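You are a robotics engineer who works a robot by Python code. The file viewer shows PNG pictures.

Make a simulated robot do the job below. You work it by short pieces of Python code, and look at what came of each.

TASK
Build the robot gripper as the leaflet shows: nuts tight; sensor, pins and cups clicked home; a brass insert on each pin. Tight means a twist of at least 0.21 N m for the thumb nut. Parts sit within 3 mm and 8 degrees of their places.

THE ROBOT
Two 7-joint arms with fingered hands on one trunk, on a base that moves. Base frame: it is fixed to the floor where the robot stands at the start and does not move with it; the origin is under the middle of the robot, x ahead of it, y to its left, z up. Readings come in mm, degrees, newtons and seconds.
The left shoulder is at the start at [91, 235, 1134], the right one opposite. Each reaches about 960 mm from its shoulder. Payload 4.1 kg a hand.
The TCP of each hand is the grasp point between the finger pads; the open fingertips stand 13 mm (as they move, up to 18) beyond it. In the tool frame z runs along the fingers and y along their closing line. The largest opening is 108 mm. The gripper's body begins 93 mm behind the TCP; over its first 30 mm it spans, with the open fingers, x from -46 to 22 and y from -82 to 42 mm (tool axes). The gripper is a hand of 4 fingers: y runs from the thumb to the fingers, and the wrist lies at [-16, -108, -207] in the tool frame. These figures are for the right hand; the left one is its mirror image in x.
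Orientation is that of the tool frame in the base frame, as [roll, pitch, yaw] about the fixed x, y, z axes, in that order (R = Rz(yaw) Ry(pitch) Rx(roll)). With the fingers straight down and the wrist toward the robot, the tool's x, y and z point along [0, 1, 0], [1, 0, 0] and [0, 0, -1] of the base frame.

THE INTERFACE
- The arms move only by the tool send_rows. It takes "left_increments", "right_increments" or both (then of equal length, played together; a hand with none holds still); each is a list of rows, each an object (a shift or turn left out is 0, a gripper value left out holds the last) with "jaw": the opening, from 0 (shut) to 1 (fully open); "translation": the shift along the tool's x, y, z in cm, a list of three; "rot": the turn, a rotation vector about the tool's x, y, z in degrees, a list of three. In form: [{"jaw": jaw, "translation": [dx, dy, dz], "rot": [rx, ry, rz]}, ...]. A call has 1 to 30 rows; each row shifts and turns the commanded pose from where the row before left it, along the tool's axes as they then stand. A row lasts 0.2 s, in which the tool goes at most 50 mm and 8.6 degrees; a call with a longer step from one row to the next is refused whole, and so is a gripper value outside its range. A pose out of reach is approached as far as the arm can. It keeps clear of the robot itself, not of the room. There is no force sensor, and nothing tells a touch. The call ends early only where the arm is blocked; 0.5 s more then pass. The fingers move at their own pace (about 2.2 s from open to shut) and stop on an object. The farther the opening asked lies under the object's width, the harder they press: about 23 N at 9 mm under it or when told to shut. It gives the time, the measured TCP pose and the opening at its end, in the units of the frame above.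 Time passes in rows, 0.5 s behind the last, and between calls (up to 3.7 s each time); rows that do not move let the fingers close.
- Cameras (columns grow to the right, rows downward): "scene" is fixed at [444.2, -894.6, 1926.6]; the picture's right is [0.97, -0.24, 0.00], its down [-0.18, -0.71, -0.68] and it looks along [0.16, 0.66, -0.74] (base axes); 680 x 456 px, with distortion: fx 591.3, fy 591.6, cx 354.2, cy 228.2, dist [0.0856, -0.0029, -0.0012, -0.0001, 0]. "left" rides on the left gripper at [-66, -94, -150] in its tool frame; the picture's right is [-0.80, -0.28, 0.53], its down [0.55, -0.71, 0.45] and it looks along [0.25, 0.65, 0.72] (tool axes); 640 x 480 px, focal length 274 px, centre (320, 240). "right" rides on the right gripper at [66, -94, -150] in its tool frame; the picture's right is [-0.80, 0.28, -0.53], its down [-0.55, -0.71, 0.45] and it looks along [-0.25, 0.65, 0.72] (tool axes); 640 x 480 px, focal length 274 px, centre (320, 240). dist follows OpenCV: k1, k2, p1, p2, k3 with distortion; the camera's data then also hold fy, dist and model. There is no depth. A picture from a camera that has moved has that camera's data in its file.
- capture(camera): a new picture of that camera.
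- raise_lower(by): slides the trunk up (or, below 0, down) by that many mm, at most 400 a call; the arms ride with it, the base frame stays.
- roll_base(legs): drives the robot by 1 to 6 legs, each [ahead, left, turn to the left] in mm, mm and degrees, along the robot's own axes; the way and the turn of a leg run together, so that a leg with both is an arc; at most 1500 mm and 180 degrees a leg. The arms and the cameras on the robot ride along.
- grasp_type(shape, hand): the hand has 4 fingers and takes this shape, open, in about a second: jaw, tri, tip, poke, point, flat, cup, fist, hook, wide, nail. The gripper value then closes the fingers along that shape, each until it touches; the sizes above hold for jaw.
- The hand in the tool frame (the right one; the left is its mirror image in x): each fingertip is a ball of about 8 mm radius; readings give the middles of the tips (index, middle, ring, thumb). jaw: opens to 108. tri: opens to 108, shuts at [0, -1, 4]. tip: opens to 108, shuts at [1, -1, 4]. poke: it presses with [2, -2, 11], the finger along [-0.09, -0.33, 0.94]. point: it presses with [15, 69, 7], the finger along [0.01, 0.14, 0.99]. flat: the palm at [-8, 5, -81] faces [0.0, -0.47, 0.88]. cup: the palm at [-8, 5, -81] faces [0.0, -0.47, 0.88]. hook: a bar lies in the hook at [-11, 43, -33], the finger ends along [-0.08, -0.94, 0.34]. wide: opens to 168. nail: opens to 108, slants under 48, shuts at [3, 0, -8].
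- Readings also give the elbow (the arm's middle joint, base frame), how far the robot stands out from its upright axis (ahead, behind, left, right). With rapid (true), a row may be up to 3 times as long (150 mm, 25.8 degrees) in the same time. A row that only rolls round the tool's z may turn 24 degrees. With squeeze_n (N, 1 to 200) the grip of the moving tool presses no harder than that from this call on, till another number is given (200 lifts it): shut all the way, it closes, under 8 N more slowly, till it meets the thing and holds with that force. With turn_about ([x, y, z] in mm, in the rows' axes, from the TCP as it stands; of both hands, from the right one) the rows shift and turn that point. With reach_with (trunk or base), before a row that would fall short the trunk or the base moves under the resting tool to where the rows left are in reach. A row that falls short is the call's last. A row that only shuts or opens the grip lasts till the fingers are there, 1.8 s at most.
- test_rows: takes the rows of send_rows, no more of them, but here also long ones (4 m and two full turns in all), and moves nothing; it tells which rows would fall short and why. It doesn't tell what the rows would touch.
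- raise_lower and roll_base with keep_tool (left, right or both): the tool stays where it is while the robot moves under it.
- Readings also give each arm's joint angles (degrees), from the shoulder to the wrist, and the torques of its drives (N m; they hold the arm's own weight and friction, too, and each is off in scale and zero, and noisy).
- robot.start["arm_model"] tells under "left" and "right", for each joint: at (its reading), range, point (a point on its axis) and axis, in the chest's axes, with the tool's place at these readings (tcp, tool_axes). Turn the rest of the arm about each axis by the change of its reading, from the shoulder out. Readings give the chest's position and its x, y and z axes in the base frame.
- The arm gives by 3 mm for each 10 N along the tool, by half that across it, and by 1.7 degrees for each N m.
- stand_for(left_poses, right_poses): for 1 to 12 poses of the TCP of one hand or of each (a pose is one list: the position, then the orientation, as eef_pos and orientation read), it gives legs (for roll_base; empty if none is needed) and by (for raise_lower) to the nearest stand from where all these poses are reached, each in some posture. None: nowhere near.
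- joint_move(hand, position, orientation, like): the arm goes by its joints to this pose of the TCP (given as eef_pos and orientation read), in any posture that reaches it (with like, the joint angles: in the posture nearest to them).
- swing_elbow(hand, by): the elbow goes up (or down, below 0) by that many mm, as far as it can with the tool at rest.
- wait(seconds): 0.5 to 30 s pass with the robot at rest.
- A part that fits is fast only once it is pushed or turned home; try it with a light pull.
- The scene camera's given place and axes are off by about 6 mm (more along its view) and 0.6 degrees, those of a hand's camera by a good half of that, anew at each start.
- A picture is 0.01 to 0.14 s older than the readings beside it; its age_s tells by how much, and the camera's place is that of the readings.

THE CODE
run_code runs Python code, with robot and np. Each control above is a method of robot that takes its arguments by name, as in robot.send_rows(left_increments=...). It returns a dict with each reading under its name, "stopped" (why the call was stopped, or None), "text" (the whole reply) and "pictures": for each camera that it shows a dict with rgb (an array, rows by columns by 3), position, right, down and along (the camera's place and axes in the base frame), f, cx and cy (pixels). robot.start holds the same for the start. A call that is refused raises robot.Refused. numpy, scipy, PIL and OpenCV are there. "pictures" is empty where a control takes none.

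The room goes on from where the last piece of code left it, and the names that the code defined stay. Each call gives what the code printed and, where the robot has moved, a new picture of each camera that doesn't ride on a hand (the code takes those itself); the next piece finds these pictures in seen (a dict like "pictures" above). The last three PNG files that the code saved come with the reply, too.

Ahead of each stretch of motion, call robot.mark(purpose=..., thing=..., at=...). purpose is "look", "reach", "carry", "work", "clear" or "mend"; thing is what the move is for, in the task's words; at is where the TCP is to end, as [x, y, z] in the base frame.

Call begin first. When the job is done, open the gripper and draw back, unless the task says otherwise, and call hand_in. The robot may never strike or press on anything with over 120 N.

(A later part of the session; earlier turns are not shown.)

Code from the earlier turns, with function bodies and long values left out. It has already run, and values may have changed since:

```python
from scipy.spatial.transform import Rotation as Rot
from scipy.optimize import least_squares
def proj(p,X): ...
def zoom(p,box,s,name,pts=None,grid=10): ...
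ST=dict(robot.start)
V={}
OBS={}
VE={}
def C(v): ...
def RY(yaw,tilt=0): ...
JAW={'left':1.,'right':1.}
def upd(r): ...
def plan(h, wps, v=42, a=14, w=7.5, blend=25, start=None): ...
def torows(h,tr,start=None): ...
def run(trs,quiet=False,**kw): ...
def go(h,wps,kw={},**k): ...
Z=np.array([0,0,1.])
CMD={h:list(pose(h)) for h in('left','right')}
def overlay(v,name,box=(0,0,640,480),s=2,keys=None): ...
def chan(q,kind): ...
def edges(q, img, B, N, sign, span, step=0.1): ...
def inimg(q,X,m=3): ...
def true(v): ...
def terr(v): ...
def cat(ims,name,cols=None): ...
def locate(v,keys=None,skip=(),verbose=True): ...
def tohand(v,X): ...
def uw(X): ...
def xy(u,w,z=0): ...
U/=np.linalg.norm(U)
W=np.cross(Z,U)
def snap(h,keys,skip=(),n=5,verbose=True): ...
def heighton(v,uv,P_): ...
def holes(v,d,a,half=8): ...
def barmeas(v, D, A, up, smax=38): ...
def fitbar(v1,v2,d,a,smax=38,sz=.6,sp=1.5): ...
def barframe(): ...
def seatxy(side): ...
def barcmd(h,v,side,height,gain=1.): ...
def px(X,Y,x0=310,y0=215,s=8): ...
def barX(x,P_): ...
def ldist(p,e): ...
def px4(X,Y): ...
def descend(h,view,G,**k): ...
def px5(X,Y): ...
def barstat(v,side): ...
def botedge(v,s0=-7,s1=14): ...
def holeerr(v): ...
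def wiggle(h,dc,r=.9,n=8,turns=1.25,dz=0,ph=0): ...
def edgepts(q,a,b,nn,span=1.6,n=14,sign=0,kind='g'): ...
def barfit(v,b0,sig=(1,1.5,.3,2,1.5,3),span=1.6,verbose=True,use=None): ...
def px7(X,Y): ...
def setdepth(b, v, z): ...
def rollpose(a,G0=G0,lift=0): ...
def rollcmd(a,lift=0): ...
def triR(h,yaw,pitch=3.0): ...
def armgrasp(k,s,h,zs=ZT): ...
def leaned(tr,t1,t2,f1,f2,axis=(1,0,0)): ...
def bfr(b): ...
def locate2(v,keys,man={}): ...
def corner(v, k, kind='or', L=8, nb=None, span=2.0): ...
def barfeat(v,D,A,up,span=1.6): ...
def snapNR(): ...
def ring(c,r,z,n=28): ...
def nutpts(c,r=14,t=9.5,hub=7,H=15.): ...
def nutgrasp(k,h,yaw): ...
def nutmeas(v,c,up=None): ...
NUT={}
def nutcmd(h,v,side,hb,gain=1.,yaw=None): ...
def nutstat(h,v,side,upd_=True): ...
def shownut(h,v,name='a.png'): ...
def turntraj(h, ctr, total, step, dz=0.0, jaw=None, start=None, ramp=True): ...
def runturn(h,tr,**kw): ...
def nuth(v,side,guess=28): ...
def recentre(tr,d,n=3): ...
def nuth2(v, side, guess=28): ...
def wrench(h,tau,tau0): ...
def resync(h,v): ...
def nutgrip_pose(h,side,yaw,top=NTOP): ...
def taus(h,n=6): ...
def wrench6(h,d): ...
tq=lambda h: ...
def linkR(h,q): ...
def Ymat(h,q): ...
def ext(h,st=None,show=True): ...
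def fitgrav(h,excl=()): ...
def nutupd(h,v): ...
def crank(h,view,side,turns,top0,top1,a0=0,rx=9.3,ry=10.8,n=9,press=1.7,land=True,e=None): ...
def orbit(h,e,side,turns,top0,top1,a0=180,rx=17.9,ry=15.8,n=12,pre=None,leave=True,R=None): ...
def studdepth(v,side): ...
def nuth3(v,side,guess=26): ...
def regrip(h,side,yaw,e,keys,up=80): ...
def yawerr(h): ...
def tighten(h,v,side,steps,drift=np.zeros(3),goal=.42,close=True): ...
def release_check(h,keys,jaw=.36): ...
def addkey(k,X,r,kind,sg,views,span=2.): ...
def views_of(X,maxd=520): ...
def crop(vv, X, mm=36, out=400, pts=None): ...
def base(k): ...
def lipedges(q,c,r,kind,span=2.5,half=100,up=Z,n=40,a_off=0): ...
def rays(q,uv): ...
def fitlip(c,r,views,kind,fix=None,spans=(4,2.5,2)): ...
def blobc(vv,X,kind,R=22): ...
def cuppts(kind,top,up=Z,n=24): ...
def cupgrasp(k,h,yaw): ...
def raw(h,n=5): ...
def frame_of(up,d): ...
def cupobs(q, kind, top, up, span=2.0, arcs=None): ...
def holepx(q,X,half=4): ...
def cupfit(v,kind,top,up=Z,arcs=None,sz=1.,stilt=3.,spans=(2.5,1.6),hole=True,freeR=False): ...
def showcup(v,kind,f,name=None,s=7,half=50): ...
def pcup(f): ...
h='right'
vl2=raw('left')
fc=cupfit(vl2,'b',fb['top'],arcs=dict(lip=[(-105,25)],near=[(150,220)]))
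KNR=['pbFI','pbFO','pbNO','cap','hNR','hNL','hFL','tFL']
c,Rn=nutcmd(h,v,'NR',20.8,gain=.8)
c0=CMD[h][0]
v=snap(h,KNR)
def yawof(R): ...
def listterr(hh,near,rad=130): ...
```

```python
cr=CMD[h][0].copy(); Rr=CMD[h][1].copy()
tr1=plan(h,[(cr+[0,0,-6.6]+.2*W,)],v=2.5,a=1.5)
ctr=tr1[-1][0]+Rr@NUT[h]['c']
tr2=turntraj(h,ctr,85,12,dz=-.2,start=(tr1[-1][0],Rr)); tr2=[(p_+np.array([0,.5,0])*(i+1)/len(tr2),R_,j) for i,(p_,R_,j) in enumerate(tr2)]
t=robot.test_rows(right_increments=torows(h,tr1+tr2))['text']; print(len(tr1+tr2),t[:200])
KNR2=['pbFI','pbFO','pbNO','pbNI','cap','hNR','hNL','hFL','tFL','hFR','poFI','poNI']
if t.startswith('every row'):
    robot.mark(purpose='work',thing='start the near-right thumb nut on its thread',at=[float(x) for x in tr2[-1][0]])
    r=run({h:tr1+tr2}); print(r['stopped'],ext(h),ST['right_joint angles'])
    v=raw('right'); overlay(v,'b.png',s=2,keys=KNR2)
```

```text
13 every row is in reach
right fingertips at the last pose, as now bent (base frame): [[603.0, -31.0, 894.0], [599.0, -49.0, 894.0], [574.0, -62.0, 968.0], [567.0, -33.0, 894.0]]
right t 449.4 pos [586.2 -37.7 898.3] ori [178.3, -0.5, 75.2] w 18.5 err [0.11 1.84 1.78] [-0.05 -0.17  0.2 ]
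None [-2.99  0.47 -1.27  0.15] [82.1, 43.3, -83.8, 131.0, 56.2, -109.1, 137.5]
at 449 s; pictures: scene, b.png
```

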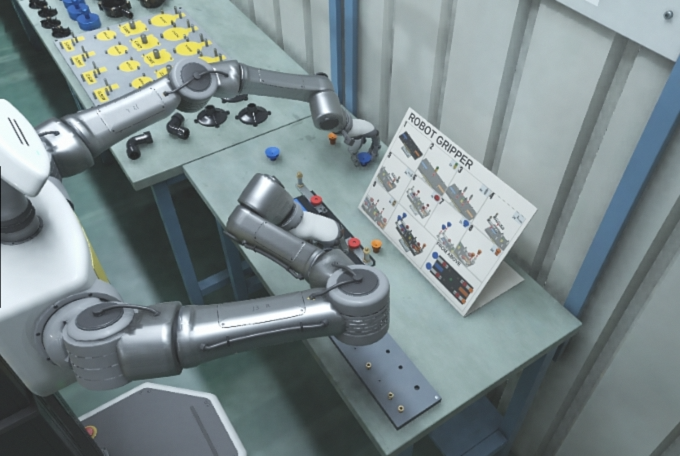

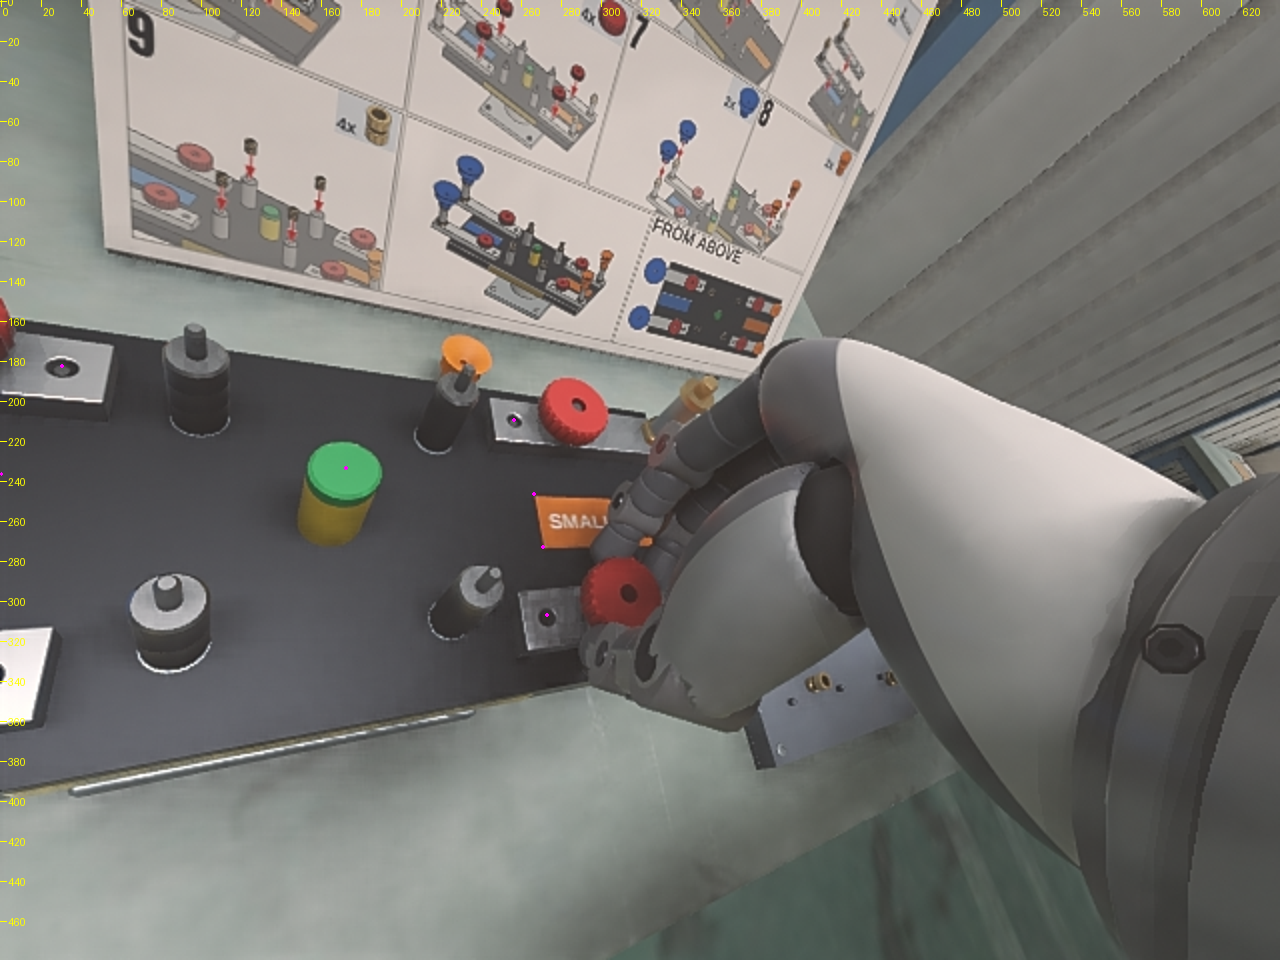

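```python
KNR2=['cap','hNR','hFL','hFR','poFI','poNI']
locate(v,KNR2); nutstat(h,v,'NR'); print(nuth(v,'NR',29.7),nuth3(v,'NR',29.7))
c0=CMD[h][0].copy(); Rp=RY(110,-1.8)
robot.mark(purpose='work',thing='spin the near-right thumb nut down with a fingertip',at=[float(x) for x in seatxy('NR')[1]+[0,0,35]])
run({h:[(c0,CMD[h][1],.36)]},quiet=True)
go(h,[(c0+[0,0,14],),(c0+[0,0,36],Rp)],v=16,a=7,w=8.4,blend=6)
r=upd(robot.grasp_type(shape='poke',hand=h)); JAW[h]=1.; print(ST['right_fingertips'])
KNR3=['cap','hNR','hFL','hFR','hNL','tFL','pbFI','pbFO','pbNO','pbNI']
v=snap(h,KNR3); print('nut top',nuth(v,'NR',29.7),nuth3(v,'NR',29.7)); overlay(v,'a.png',s=2,keys=KNR3)
```

```text
R181 located (6, 0.14) ['cap', 'hFL', 'hFR', 'hNR', 'poFI', 'poNI'] true-cmd [1.12 2.09 1.63] [-0.05  0.02  0.23]
nut bottom [ 0.11  0.09 14.36] hole seen off by [-0.01 -0.03] tilt [0.16 0.06]
(np.float64(29.58), 0.02) (29.96, 0.14, 0.06)
right t 453.0 pos [587.  -34.8 933.9] ori [178.3, 0.3, 109.9] w 39.5 err [0.91 4.74 1.38] [-0.32 -0.01 -0.1 ]
[[2.0, 5.9, 4.7], [-8.7, -4.5, -48.4], [-27.6, -8.2, -56.0], [6.7, 0.1, -42.8]]
R182 located (10, 0.07) ['cap', 'hFL', 'hNL', 'hFR', 'hNR', 'tFL', 'pbFI', 'pbFO', 'pbNO', 'pbNI'] true-cmd [0.58 3.46 1.62] [-0.37  0.08 -0.11]
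nut top (np.float64(29.6), 0.12) (30.03, 0.21, 0.04)
at 455 s; pictures: scene, a.png
```

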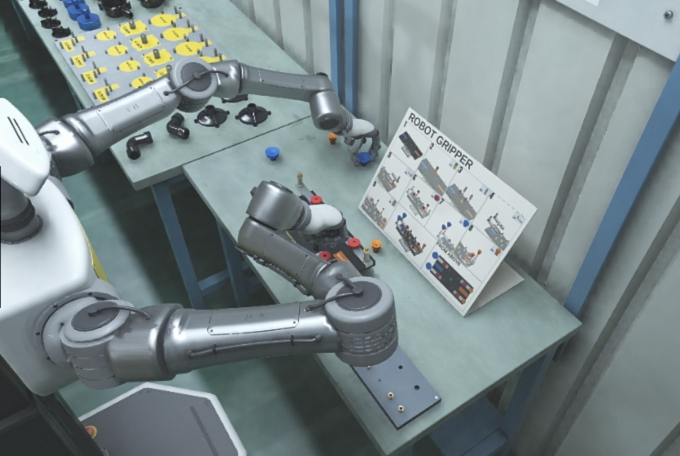

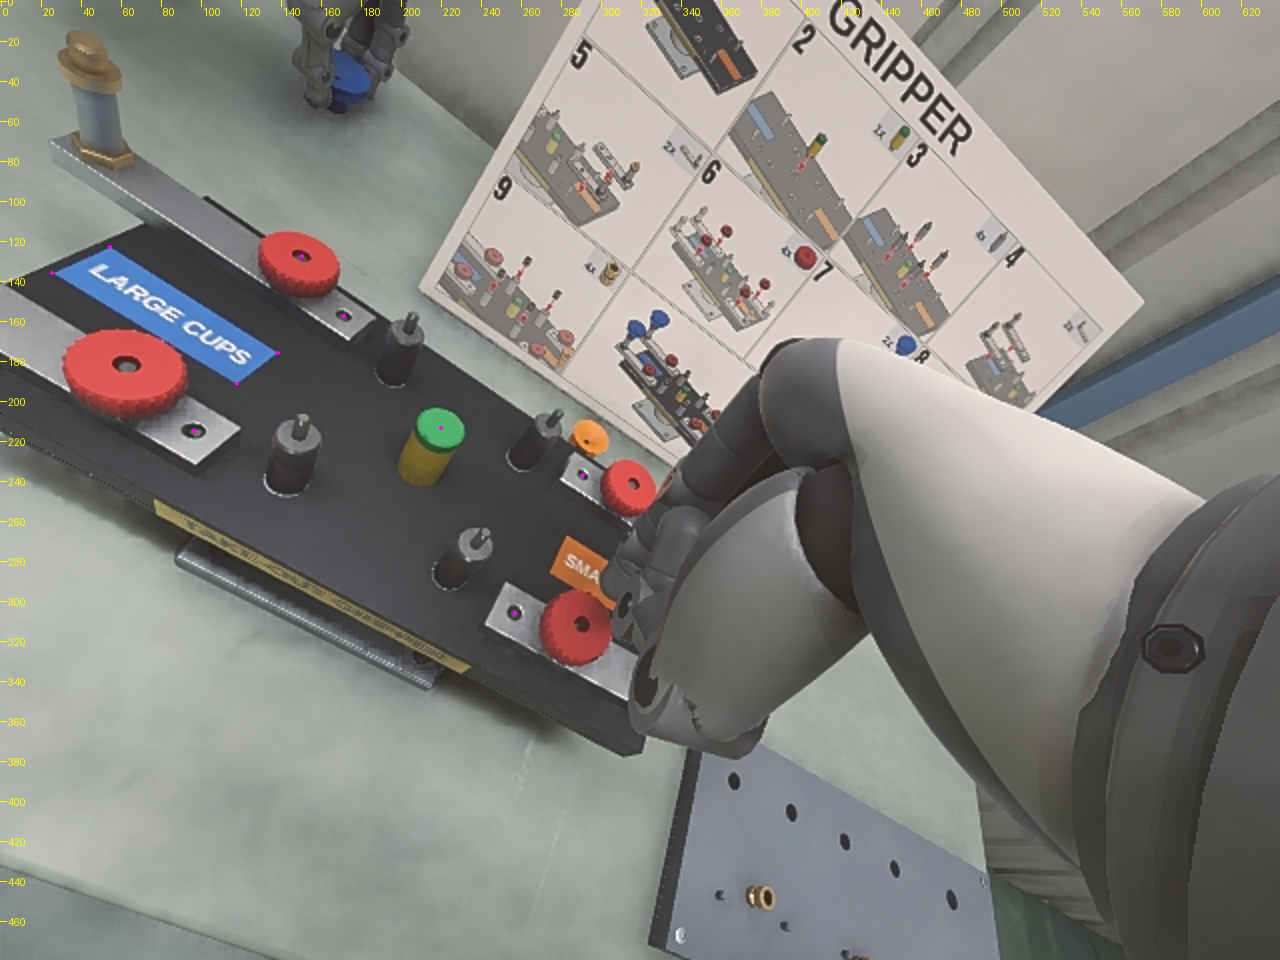

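```python
eR=np.array([.7,3.,1.2])
tr=orbit(h,eR,'NR',5,29.7,26.7,a0=10,pre=[CMD[h][0]+[0,0,-4]+4*U]); print(len(tr))
print(robot.test_rows(right_increments=torows(h,tr[:30]))['text'][:22],[uw(x[0]).round().tolist() for x in tr[:9]])
r=run({h:tr}); print(r['stopped'],ST['right_fingertips'],ext(h))
v=snap(h,KNR3); print('nut top',nuth(v,'NR',26.7),nuth3(v,'NR',26.7)); zoom(C(v),(235,225,345,335),8,'a.png')
```

```text
68
every row is in reach
 [[91.0, -41.0, 59.0], [100.0, -37.0, 52.0], [109.0, -34.0, 46.0], [113.0, -33.0, 37.0], [114.0, -34.0, 30.0], [114.0, -35.0, 27.0], [109.0, -42.0, 27.0], [107.0, -51.0, 27.0], [101.0, -57.0, 27.0]]
right t 469.8 pos [590.4 -62.1 895.7] ori [178.2, 0.0, 110.0] w 0.1 err [-0.39  4.74  1.81] [ 0. -0.  0.]
None [[2.1, -0.1, 3.0], [-9.4, -4.2, -51.1], [-27.0, -7.8, -58.8], [5.5, -4.1, -43.9]] [ 0.3  -0.45 -0.04 -0.02]
R183 located (8, 0.09) ['cap', 'hFL', 'hNL', 'hFR', 'hNR', 'tFL', 'pbFI', 'pbNI'] true-cmd [-0.3   3.49  1.1 ] [ 0.05  0.04 -0.02]
nut top (np.float64(26.54), 0.13) (26.9, 0.37, 0.05)
at 470 s; pictures: scene, a.png
```

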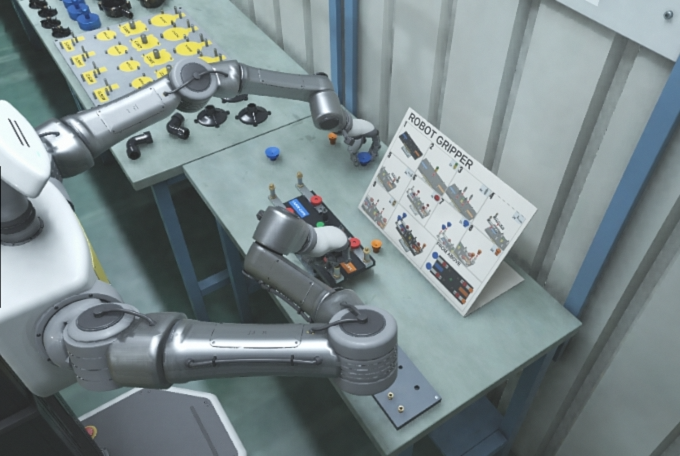

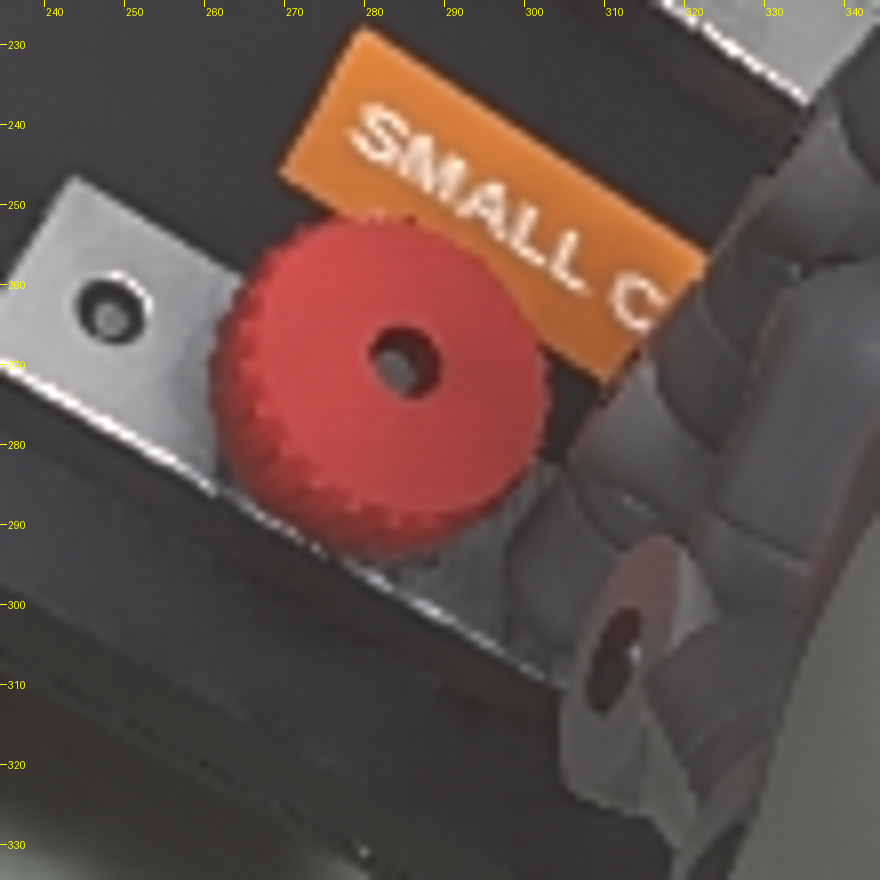

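```python
eR=np.array([.3,3.2,1.1])
tr=orbit(h,eR,'NR',21/12,26.6,25.6,a0=-10); print(len(tr))
r=run({h:tr}); print(r['stopped'],ST['right_fingertips'],ext(h))
v=snap(h,KNR3); print('nut top',nuth(v,'NR',25.7),nuth3(v,'NR',25.7)); zoom(C(v),(235,235,345,345),8,'a.png')
```

```text
23
right t 475.8 pos [606.7 -37.3 895.2] ori [178.1, -0.1, 109.9] w 0.1 err [0.25 7.61 1.71] [ 0.13 -0.06 -0.1 ]
None [[3.2, -1.4, 3.7], [-9.4, -4.2, -51.1], [-27.0, -7.8, -58.8], [5.5, -4.1, -43.9]] [-0.97 -3.03  0.92  0.02]
R184 located (8, 0.08) ['cap', 'hFL', 'hNL', 'hFR', 'hNR', 'tFL', 'pbFI', 'pbNI'] true-cmd [0.7  7.38 1.75] [-0.08  0.07 -0.06]
nut top (np.float64(25.67), 0.12) (26.3, 0.21, 0.05)
at 476 s; pictures: scene, a.png
```

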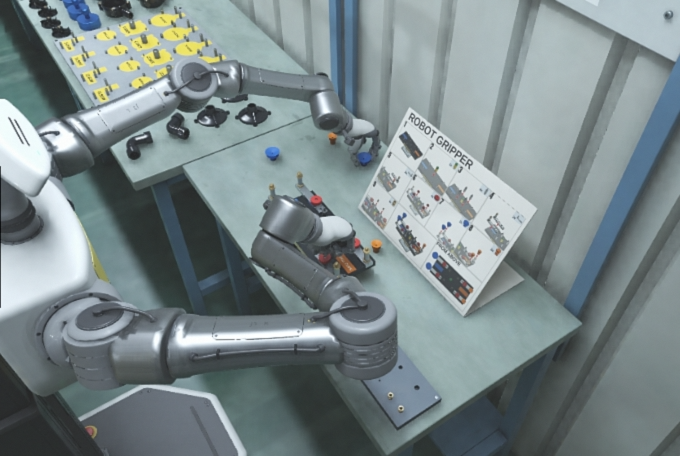

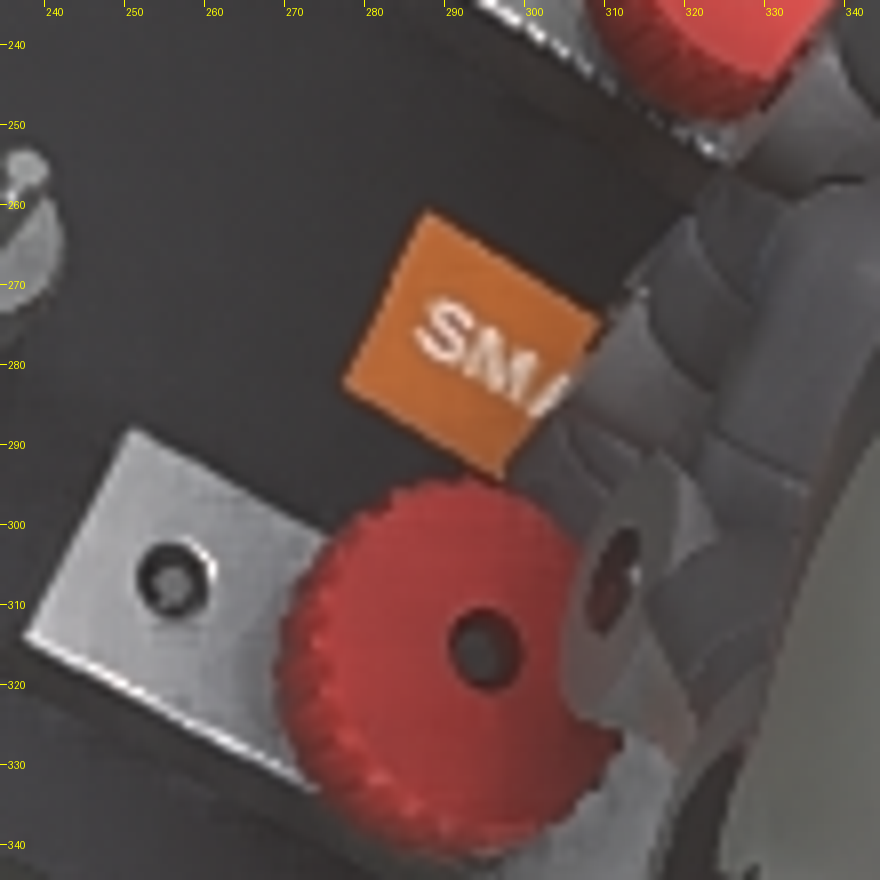

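```python
eR=np.array([.5,5.,1.3])
tr=orbit(h,eR,'NR',4/12,25.7,25.6,a0=65); print(len(tr))
r=run({h:tr}); print(r['stopped'],ST['right_fingertips'],ext(h),ST['right_joint angles'])
v=snap(h,KNR3); print('nut top',nuth(v,'NR',25.7),nuth3(v,'NR',25.7)); zoom(C(v),(235,215,345,325),8,'a.png')
```

```text
6
right t 478.4 pos [566.8 -58.3 895.4] ori [178.2, -0.2, 110.0] w 0.1 err [-0.05  3.21  2.11] [0.19 0.07 0.  ]
None [[2.2, 1.4, 3.4], [-9.4, -4.2, -51.1], [-27.0, -7.8, -58.8], [5.5, -4.1, -43.9]] [-0.78  1.1  -1.38  0.06] [81.3, 56.2, -91.8, 141.1, 38.3, -85.4, 110.1]
R185 located (10, 0.09) ['cap', 'hFL', 'hNL', 'hFR', 'hNR', 'tFL', 'pbFI', 'pbFO', 'pbNO', 'pbNI'] true-cmd [-0.21  2.93  1.04] [ 0.05  0.15 -0.01]
nut top (np.float64(25.5), 0.14) (25.86, 0.29, 0.08)
at 478 s; pictures: scene, a.png
```

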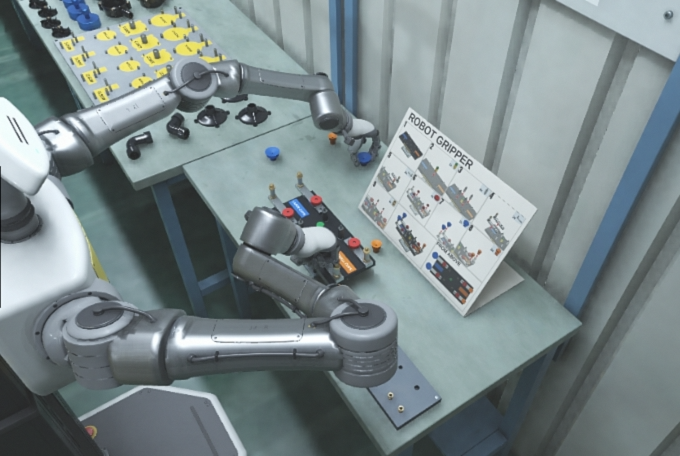

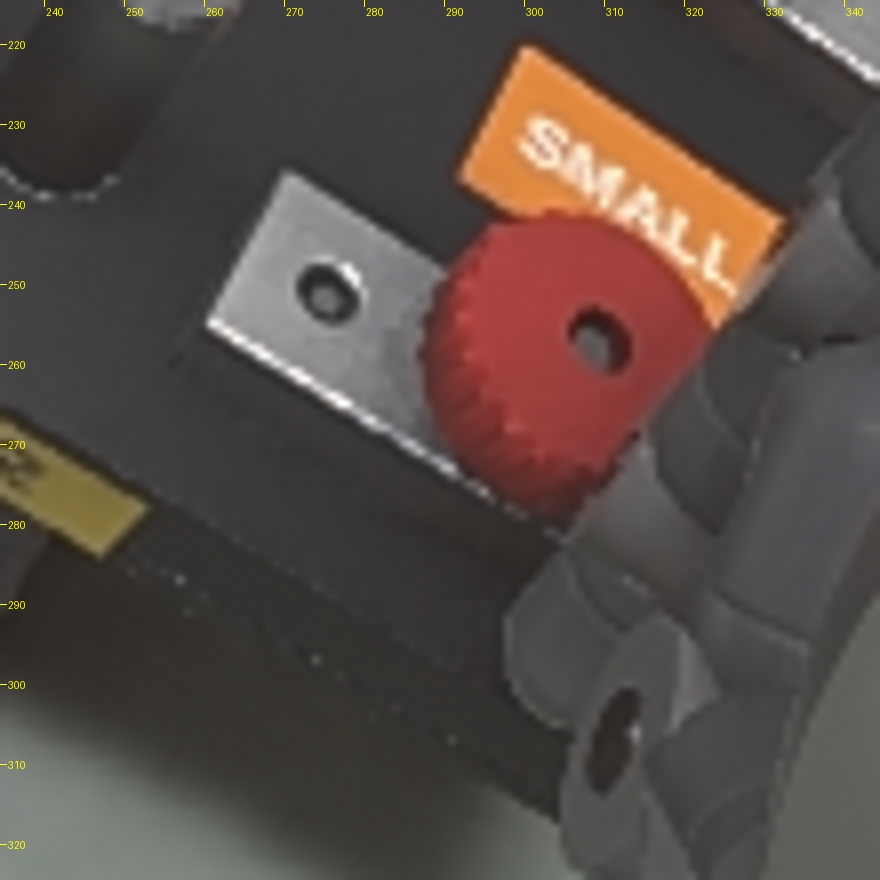

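```python
v=regrip('right','NR',160,np.array([.6,3.,.8]),KNR); zoom(C(v),(240,200,420,360),6,'a.png')
```

```text
right t 481.6 pos [586.1 -37.  950.3] ori [178.2, -0.1, 159.8] w 0.1 err [1.52 2.92 0.42] [ 0.03  0.09 -0.2 ]
R186 located (8, 0.16) ['cap', 'hFL', 'hNL', 'hNR', 'tFL', 'pbFI', 'pbFO', 'pbNO'] true-cmd [1.09 3.54 0.42] [ 0.01  0.02 -0.21]
right t 484.9 pos [584.9 -37.9 895.3] ori [178.2, -0.1, 159.8] w 41.9 err [0.81 2.56 0.84] [ 0.03  0.09 -0.2 ]
R187 located (8, 0.17) ['cap', 'hFL', 'hNL', 'hNR', 'tFL', 'pbFI', 'pbFO', 'pbNO'] true-cmd [0.49 3.35 1.42] [ 0.01  0.06 -0.16]
nut in hand [-1.7   0.38  0.31] ext [-0.84  1.02 -1.15 -0.02]
at 485 s; pictures: scene, a.png
```

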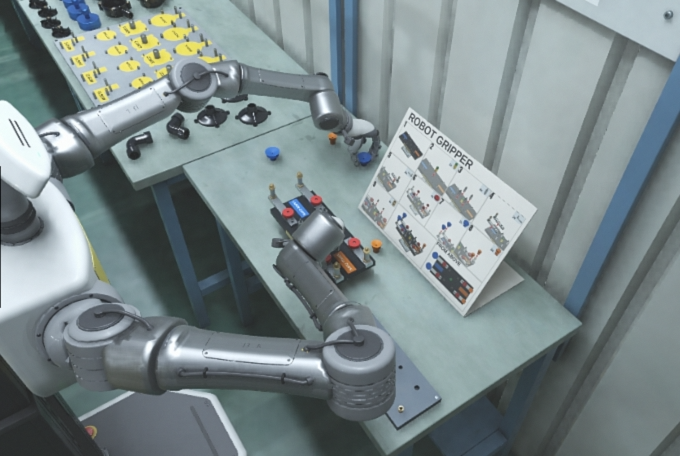

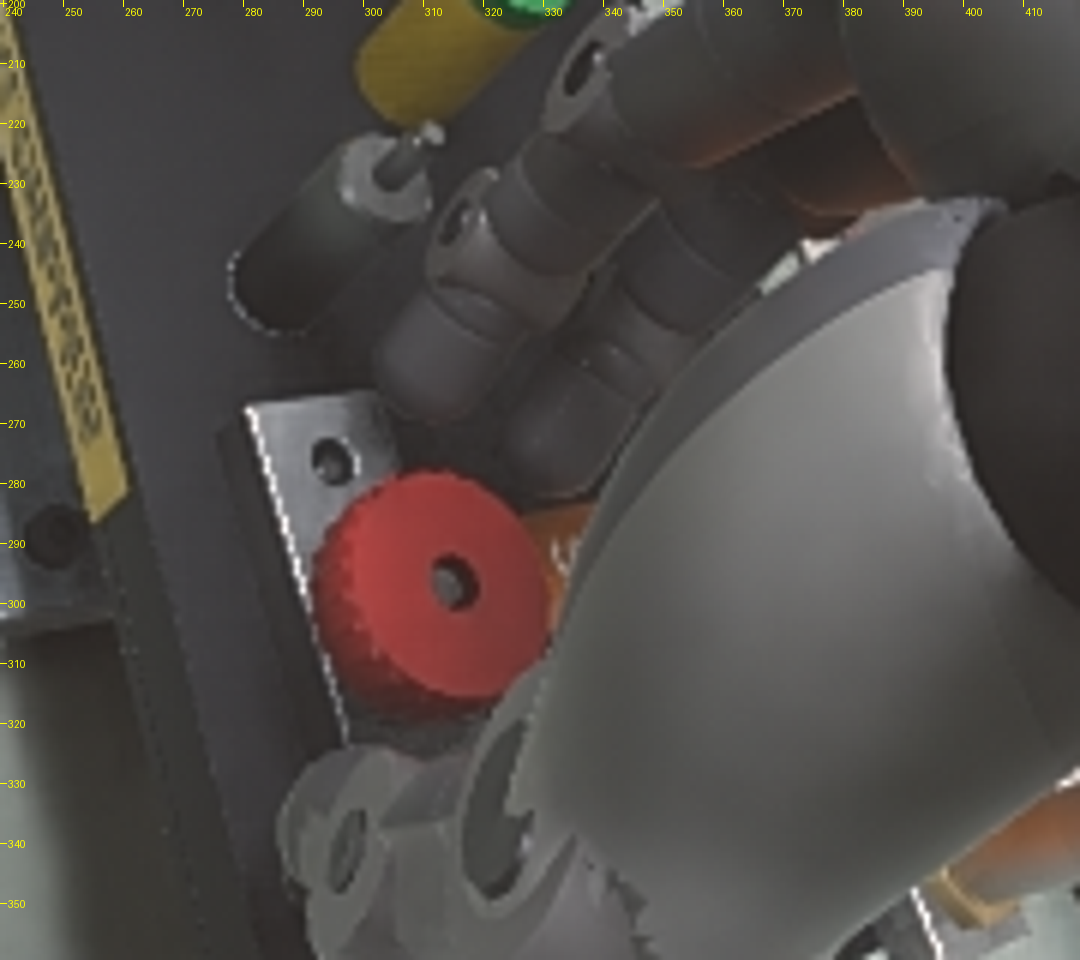

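```python
x=tighten('right',v,'NR',(45,25),drift=np.array([0,0,-.8]))
print(ST['right_joint angles'])
v2=snap('right',KNR2+['pbFI','pbNI','hNL','tFL']); zoom(C(v2),(270,240,370,340),8,'a.png')
```

```text
grip 20.8 [[10.0, 14.5, 4.2], [-10.4, 17.2, 4.6], [-27.1, -8.4, -64.0], [-1.1, -18.0, 3.2]]
gripped [ 0.08 -0.38 -0.17  0.02] -0.1
45 None ext [10.41 -1.33  0.44  0.49] lag 0.6 err [-0.1  6.4  2.3] [[9.8, 11.9, 3.0], [-9.6, 19.0, 3.3], [-27.3, -3.3, -71.2], [-0.3, -18.2, 2.6]]
[78.6, 54.8, -86.8, 136.4, 38.9, -81.7, 101.0]
R188 located (8, 0.12) ['cap', 'hFL', 'hNL', 'hFR', 'hNR', 'tFL', 'pbFI', 'pbNI'] true-cmd [-1.69  6.55  1.93] [0.13 0.06 0.55]
at 489 s; pictures: scene, a.png
```

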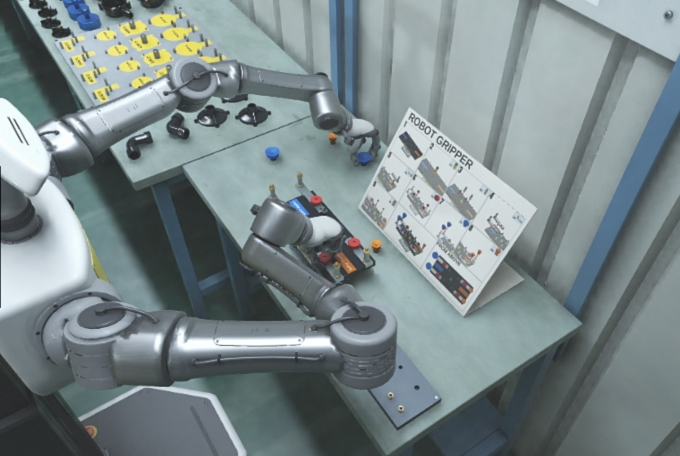

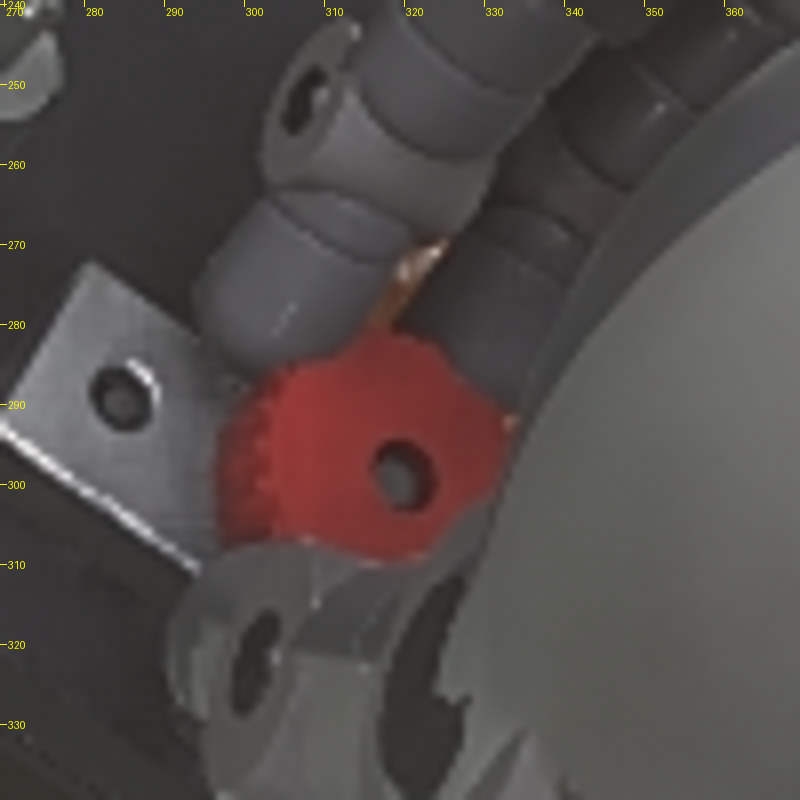

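```python
robot.mark(purpose='clear',thing='near-right thumb nut',at=[float(x) for x in CMD['right'][0]])
print('nut in hand',tohand(v2,seatxy('NR')[1]+[0,0,25.5]))
v=release_check('right',KNR2[:4]+['pbFI','pbNI','hNL','tFL']); print(nuth(v,'NR',25.5),nuth3(v,'NR',25.5),terr(v),tohand(v,seatxy('NR')[1]+[0,0,25.5]))
def postxy(side): return xy(-165 if side[1]=='L' else 135,40 if side[0]=='F' else -40,0)
def views_at(X,maxd=330,lo=105):
    out=[]
    for vv in V:
        if V[vv]['cam']=='scene' or vv not in VE or not vv[1:].isdigit() or int(vv[1:])<lo or sum(a==vv for a,b in OBS)<4: continue
        q=C(vv); d=X-q['position']; D=np.linalg.norm(d)
        if d@q['along']>30 and D<maxd and inimg(q,X,15):
            u=proj(q,X).astype(int); px=q['rgb'][u[1]-2:u[1]+3,u[0]-2:u[0]+3].reshape(-1,3).mean(0).astype(int)
            if px[0]-px[2]>20: out.append((vv,int(D),int(np.degrees(np.arcsin(-d[2]/D))),int(np.degrees(np.arctan2(d@W,d@U)))))
    return out
for s_ in ['FL','NL','FR','NR']: print(s_,views_at(postxy(s_)+[0,0,49],lo=136))
```

```text
nut in hand [-5.54  0.95  0.28]
spring back [ 0.13 -0.02  0.57] 0.7 -> N m 0.34 torques [10.3  -2.18  0.71  0.56]
(np.float64(25.72), 0.15) (26.18, 0.28, 0.06) [0.44 2.81 1.02] [-1.23  0.68 -0.62]
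FL [('L139', 195, 36, 133), ('L140', 186, 38, 126), ('L141', 189, 37, 127), ('R155', 329, 22, 158), ('L159', 241, 33, 165), ('L161', 240, 32, 165), ('L162', 237, 31, 165), ('L168', 262, 40, 165), ('L169', 232, 29, 165), ('R182', 304, 33, 136)]
NL [('L138', 205, 34, -179), ('R142', 318, 27, 173), ('L166', 201, 34, 151), ('L170', 210, 32, 145), ('L171', 211, 32, 145), ('L172', 212, 32, 146)]
FR [('R142', 186, 52, 80), ('R144', 181, 51, 81), ('R146', 177, 50, 81), ('L164', 283, 32, 49), ('R177', 238, 37, 84), ('R179', 238, 36, 84), ('R180', 234, 35, 85), ('R181', 238, 33, 38), ('R187', 232, 33, 84)]
NR [('R142', 152, 76, 57), ('R144', 145, 75, 61), ('R146', 141, 75, 62), ('R150', 178, 54, 9), ('R151', 157, 55, 14), ('R152', 156, 55, 13), ('R153', 157, 54, 18), ('R154', 187, 79, 58), ('R155', 133, 74, 60), ('R156', 189, 42, -1), ('R157', 202, 39, -10), ('R177', 182, 52, 80), ('R179', 181, 51, 81), ('R180', 176, 51, 81)]
at 490 s; pictures: scene
```

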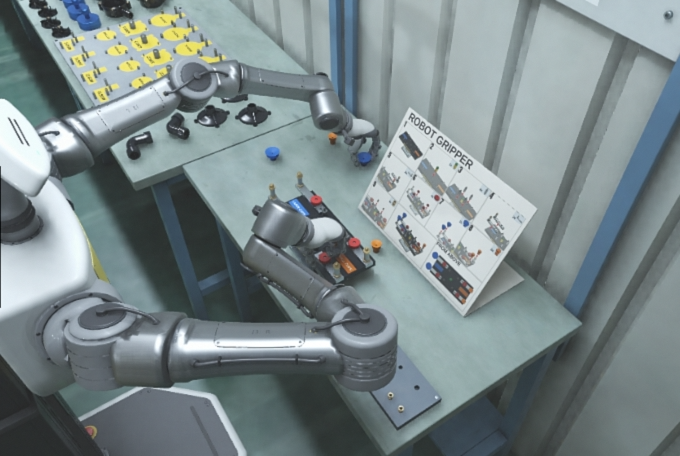

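```python
def postpts(side,c=None):
    c=postxy(side) if c is None else c; rb=5 if side[1]=='L' else 3.25
    return np.r_[ring(c,8,c[2]+45,16),ring(c,rb,c[2]+54,12)]
ims=[crop(a,postxy(s_)+[0,0,45],16,400,postpts(s_)) for a,s_ in [('L140','FL'),('L169','FL'),('R182','FL'),('L170','NL'),('L172','NL'),('R187','NL'),('R187','FR'),('R181','FR'),('R180','FR'),('R180','NR'),('R187','NR'),('R155','NR')]]
cat(ims,'a.png',3)
```

```text
at 490 s; pictures: a.png
```

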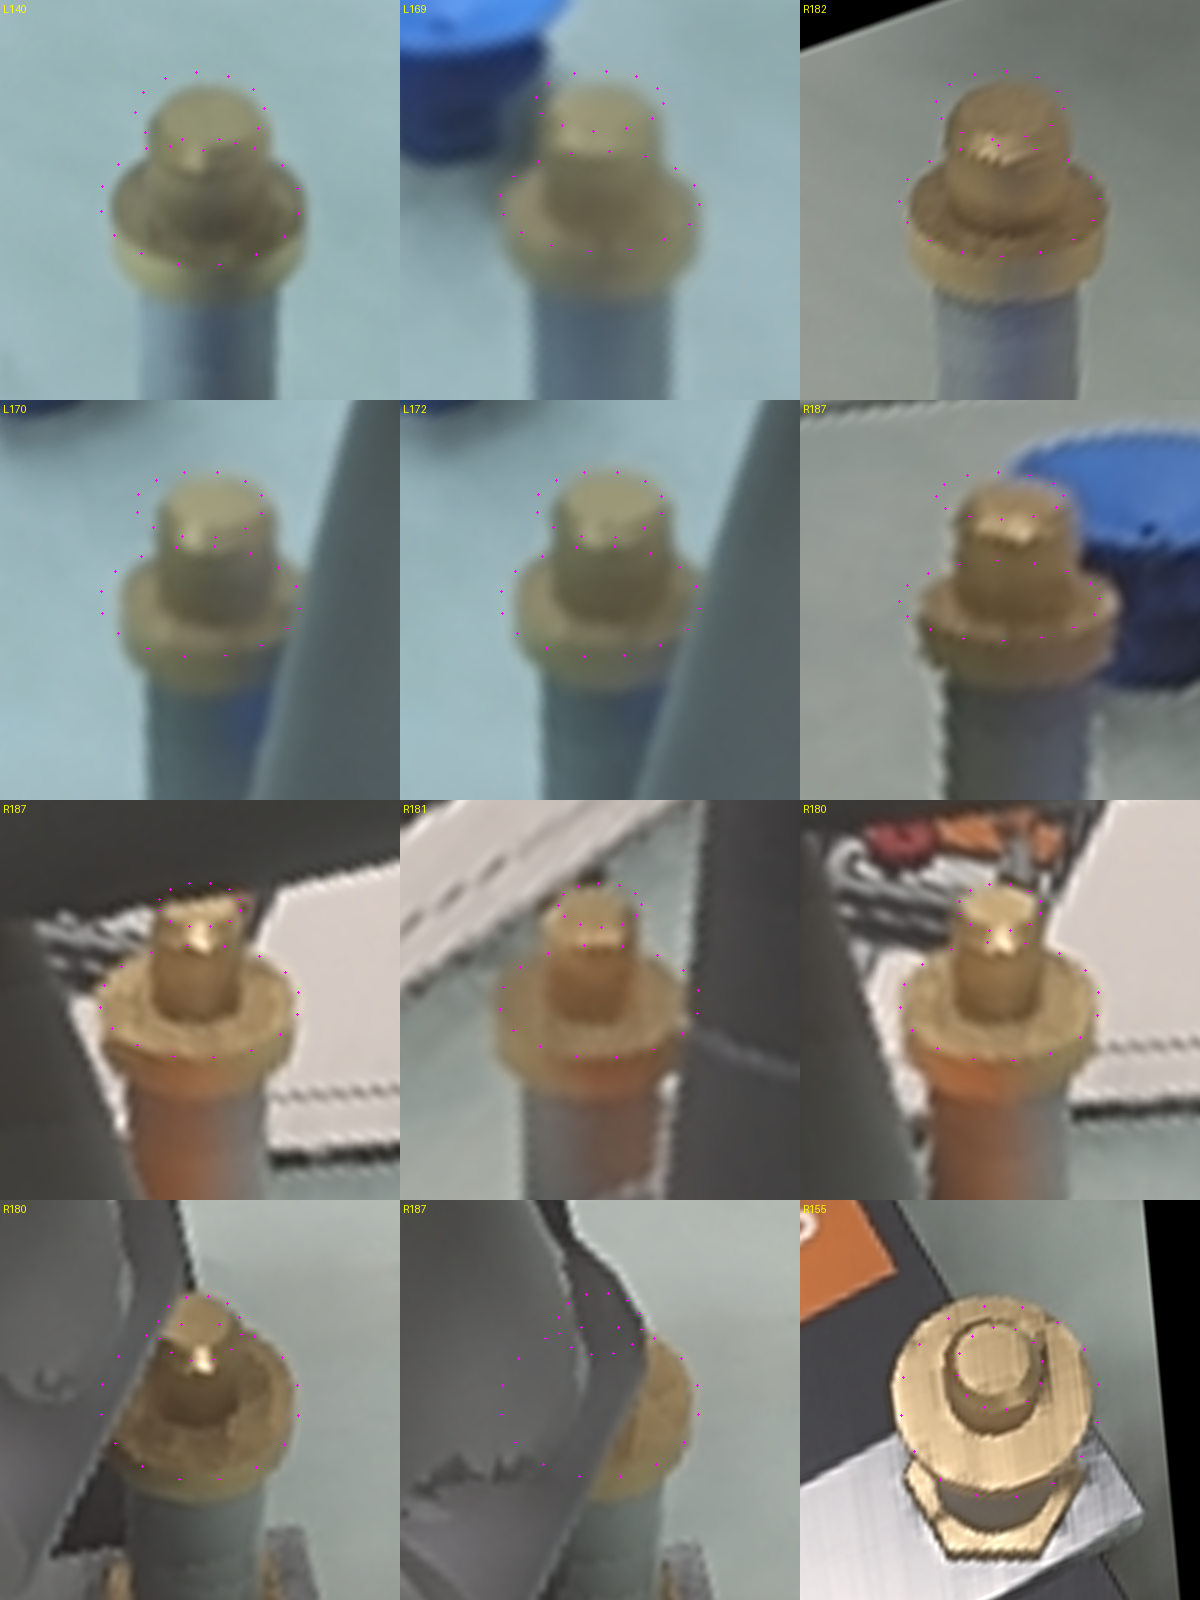

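```python
def sil(vv,c,r,zs,kind='or',sg=-1,span=2.2):
    q=C(vv); d=(c-q['position'])*[1,1,0]; d/=np.linalg.norm(d); a=np.cross(d,Z); out=[]
    for s in(-1,1):
        B=np.array([c+[0,0,z]+s*r*a for z in zs]); off,pk,ok=edges(q,chan(q,kind),B,np.tile(s*a,(len(zs),1)),sg,span)
        if ok.sum()<len(zs)*.6: return None
        out.append(s*(r+np.median(off[ok])))
    return a,(out[0]+out[1])/2,(out[1]-out[0])/2
def postfit(side,views,verbose=True):
    c=POST.get(side,postxy(side)); A=[];b=[]
    for vv in views:
        if not inimg(C(vv),c+[0,0,45],15): continue
        s=sil(vv,c,8,np.linspace(42.3,44.3,5))
        if s is None or abs(s[2]-7.9)>.35: continue
        A.append([s[0]@U,s[0]@W]); b.append(s[1]+s[0]@(c-postxy(side)))
        if verbose: print(' ',vv,np.round(A[-1],2),round(b[-1],2),round(s[2],2))
    A=np.array(A);b=np.array(b); x=least_squares(lambda x:np.r_[(A@x-b)/.15,x[0]/.4,x[1]/2],[0,0],loss='soft_l1').x
    POST[side]=postxy(side)+x[0]*U+x[1]*W; print(side,x.round(2)); return POST[side]
POST={}
allv=lambda lo:[k for k in V if k[0] in 'LR' and k[1:].isdigit() and int(k[1:])>=lo and sum(a==k for a,b in OBS)>=4]
postfit('FL',allv(140)); postfit('NL',allv(170)); postfit('FR',allv(157))
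```

```text
L140 [0.8 0.6] 0.7 7.74
  L141 [0.8 0.6] 0.6 7.75
  R142 [0.37 0.93] 0.65 7.88
  R144 [0.37 0.93] 0.39 7.9
  R146 [0.37 0.93] 0.73 7.93
  R154 [0.37 0.93] 0.25 7.92
  R155 [0.37 0.93] 0.46 7.85
  L159 [0.26 0.97] 0.17 7.62
  L161 [0.25 0.97] 0.1 7.67
  L162 [0.25 0.97] 0.22 7.74
  L163 [0.85 0.52] -0.08 7.92
  L168 [0.25 0.97] 0.04 7.69
  L169 [0.25 0.97] 0.02 7.82
  R177 [0.56 0.83] 0.51 7.73
  R179 [0.56 0.83] 0.57 7.74
  R180 [0.56 0.83] 0.53 7.76
  R182 [0.69 0.72] 0.55 7.87
  R186 [0.56 0.83] 0.52 7.58
  R187 [0.56 0.83] 0.35 7.85
FL [0.71 0.08]
  R177 [0.36 0.93] 1.35 7.81
  R179 [0.36 0.93] 1.36 7.86
  R180 [0.36 0.93] 1.29 7.84
  R186 [0.37 0.93] 1.3 7.74
  R187 [0.37 0.93] 1.34 7.87
NL [0.02 1.42]
  L164 [ 0.76 -0.65] -0.29 7.71
  R177 [ 1.   -0.09] -0.26 7.78
  R179 [ 1.   -0.09] -0.23 7.83
  R180 [ 1.   -0.08] -0.05 7.75
  R181 [ 0.62 -0.79] -0.81 7.61
  R185 [ 0.9  -0.44] 0.42 8.0
  R187 [ 1.   -0.09] -0.39 7.79
FR [-0.15  0.43]
at 490 s; pictures: none, as the robot has not moved
```

```python
POST['FL']=xy(-164.3,40.1); POST['NL']=xy(-164.5,-38.75); POST['FR']=xy(134.8,40.3); POST['NR']=xy(134.8,-40.4)
CH={}
def cupset(h,v,kind,f): CH[h]=dict(kind=kind,top=tohand(v,f['top']),up=true(v)[1].T@f['up'])
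def cupcmd(h,v,side,hb,gain=1.,yaw=None,tg=1.,e=None):
    n=CH[h]; t,Rt=true(v); c,Rc=V[v]['cmd']; up=Rt@n['up']; Q=Rot.from_rotvec(tg*np.cross(up,Z)).as_matrix()
    if yaw is not None: Q=Rot.from_rotvec([0,0,np.radians(yaw)]).as_matrix()@Q
    T=POST[side]+[0,0,hb]-Q@Rt@(n['top']-28*n['up'])
    if e is not None: return T-e,Q@Rc
    b0=t+Rt@(n['top']-28*n['up']); dd=T-t; dd[:2]-=(1-gain)*(POST[side]-b0)[:2]
    return c+dd,Q@Rc
cupset('left',vl2,'b',fc); print(CH)
p,R=cupcmd('left',vl2,'FL',72,yaw=5,e=np.array([-.8,1.5,1.])); cl=CMD['left'][0].copy()
trL=plan('left',[(np.r_[cl[:2],p[2]+18]-12*W,None),(p+[0,0,16]+14*W,R),(p,R)],v=32,a=8,w=7,blend=45)
print(len(trL),robot.test_rows(left_increments=torows('left',trL))['text'][:22],[uw(x[0]).round().tolist() for x in trL])
Go,Ro=cupgrasp('oc1','right',195); cr=CMD['right'][0].copy()
trR=plan('right',[(cr+[0,0,66],None,.38),(np.r_[Go[:2]-6*W[:2],955],Ro,.4),(Go+[0,0,40]-[.5,3,1],None,.42)],v=34,a=11,w=8.2,blend=24)
print(len(trR),robot.test_rows(right_increments=torows('right',trR))['text'][:400],[uw(x[0]).round().tolist()+[round(yawof(x[1]))] for x in trR])
cat([crop(a,fc['top']-[0,0,14],30,450,cuppts('b',fc['top'],fc['up'])) for a in ['R182','R187','R177']],'a.png')
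```

```text
{'left': {'kind': 'b', 'top': array([ 1.76, -2.77, -8.01]), 'up': array([-0.02, -0.02, -1.  ])}}
17 every row is in reach
 [[-214.0, 275.0, -40.0], [-214.0, 274.0, -26.0], [-214.0, 272.0, -3.0], [-214.0, 270.0, 26.0], [-214.0, 268.0, 56.0], [-213.0, 263.0, 83.0], [-210.0, 250.0, 101.0], [-205.0, 228.0, 108.0], [-197.0, 200.0, 108.0], [-190.0, 171.0, 108.0], [-183.0, 142.0, 108.0], [-175.0, 113.0, 107.0], [-169.0, 86.0, 107.0], [-163.0, 65.0, 107.0], [-161.0, 52.0, 101.0], [-161.0, 46.0, 94.0], [-161.0, 43.0, 91.0]]
18 every row is in reach
right fingertips at the last pose, as now bent (base frame): [[711.0, 55.0, 859.0], [729.0, 60.0, 860.0], [755.0, 29.0, 923.0], [736.0, 4.0, 859.0]] [[86.0, -42.0, 34.0, 115], [86.0, -42.0, 55.0, 115], [86.0, -40.0, 82.0, 115], [85.0, -29.0, 89.0, 122], [83.0, -14.0, 89.0, 130], [81.0, 1.0, 88.0, 138], [80.0, 15.0, 88.0, 145], [78.0, 30.0, 87.0, 153], [76.0, 45.0, 87.0, 161], [74.0, 59.0, 87.0, 169], [73.0, 74.0, 86.0, 177], [71.0, 89.0, 86.0, -176], [69.0, 103.0, 84.0, -168], [69.0, 110.0, 64.0, -165], [70.0, 111.0, 34.0, -165], [71.0, 113.0, 12.0, -165], [71.0, 113.0, -2.0, -165], [71.0, 113.0, -7.0, -165]]
at 490 s; pictures: scene, a.png
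```

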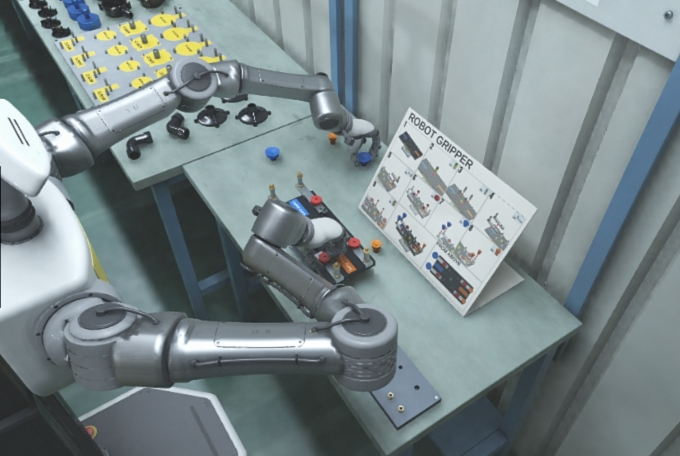

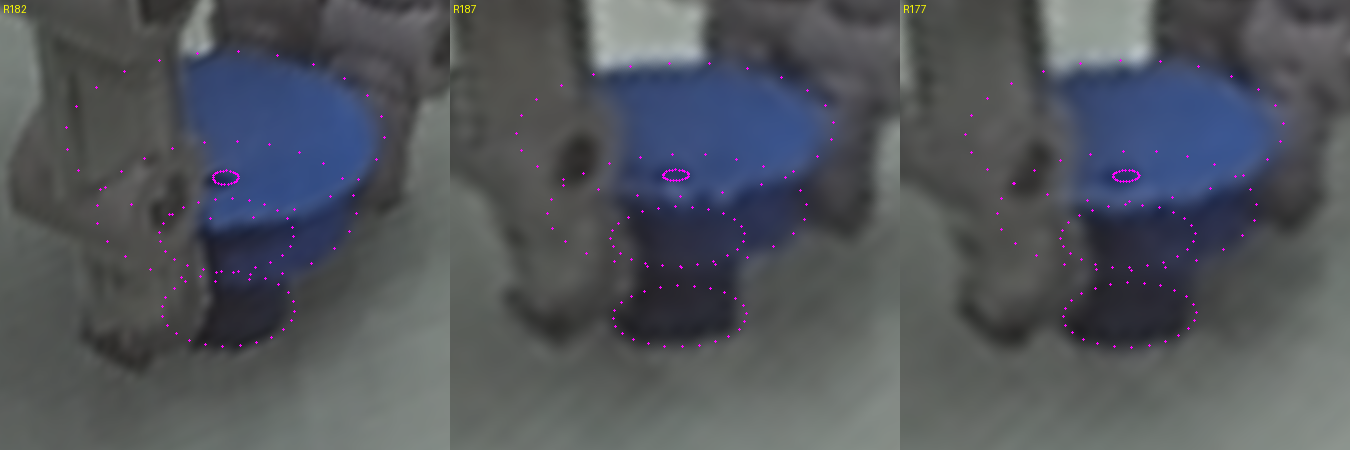

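```python
robot.mark(purpose='carry',thing='blue cup onto the far-left post (left hand); right hand reaches for an orange cup',at=[float(x) for x in p])
run({'left':trL,'right':trR}); print(ST['left_fingertips'],ST['left_joint angles'],ST['right_joint angles'])
h='left'; KC=['cap','hFL','hNL','tFL','pbFI','pbFO','pbNO','pbNI','hFR','hNR','poFI','poNI']
v=raw('left'); overlay(v,'b.png',s=2,keys=KC)
vr=raw('right'); overlay(vr,'c.png',s=1,keys=KC+['Loc1'])
```

```text
left t 495.3 pos [579.2 223.5 962.4] ori [-178.6, 0.8, 119.5] w 28.1 err [-0.89  1.03  1.37] [-0.3  -0.11 -0.51]
right t 495.3 pos [726.5  31.2 862.8] ori [178.0, -0.4, -165.0] w 44.4 err [0.75 3.03 0.09] [ 0.09  0.44 -0.  ]
[[-10.6, 18.3, 4.4], [9.0, 20.1, 4.3], [27.6, -4.6, -70.3], [2.1, -26.3, 3.4]] [121.6, 53.8, -123.1, 101.5, -97.8, 47.4, -95.1] [78.0, 43.6, -72.6, 80.2, 112.7, -54.9, -41.7]
at 495 s; pictures: scene, b.png, c.png
```

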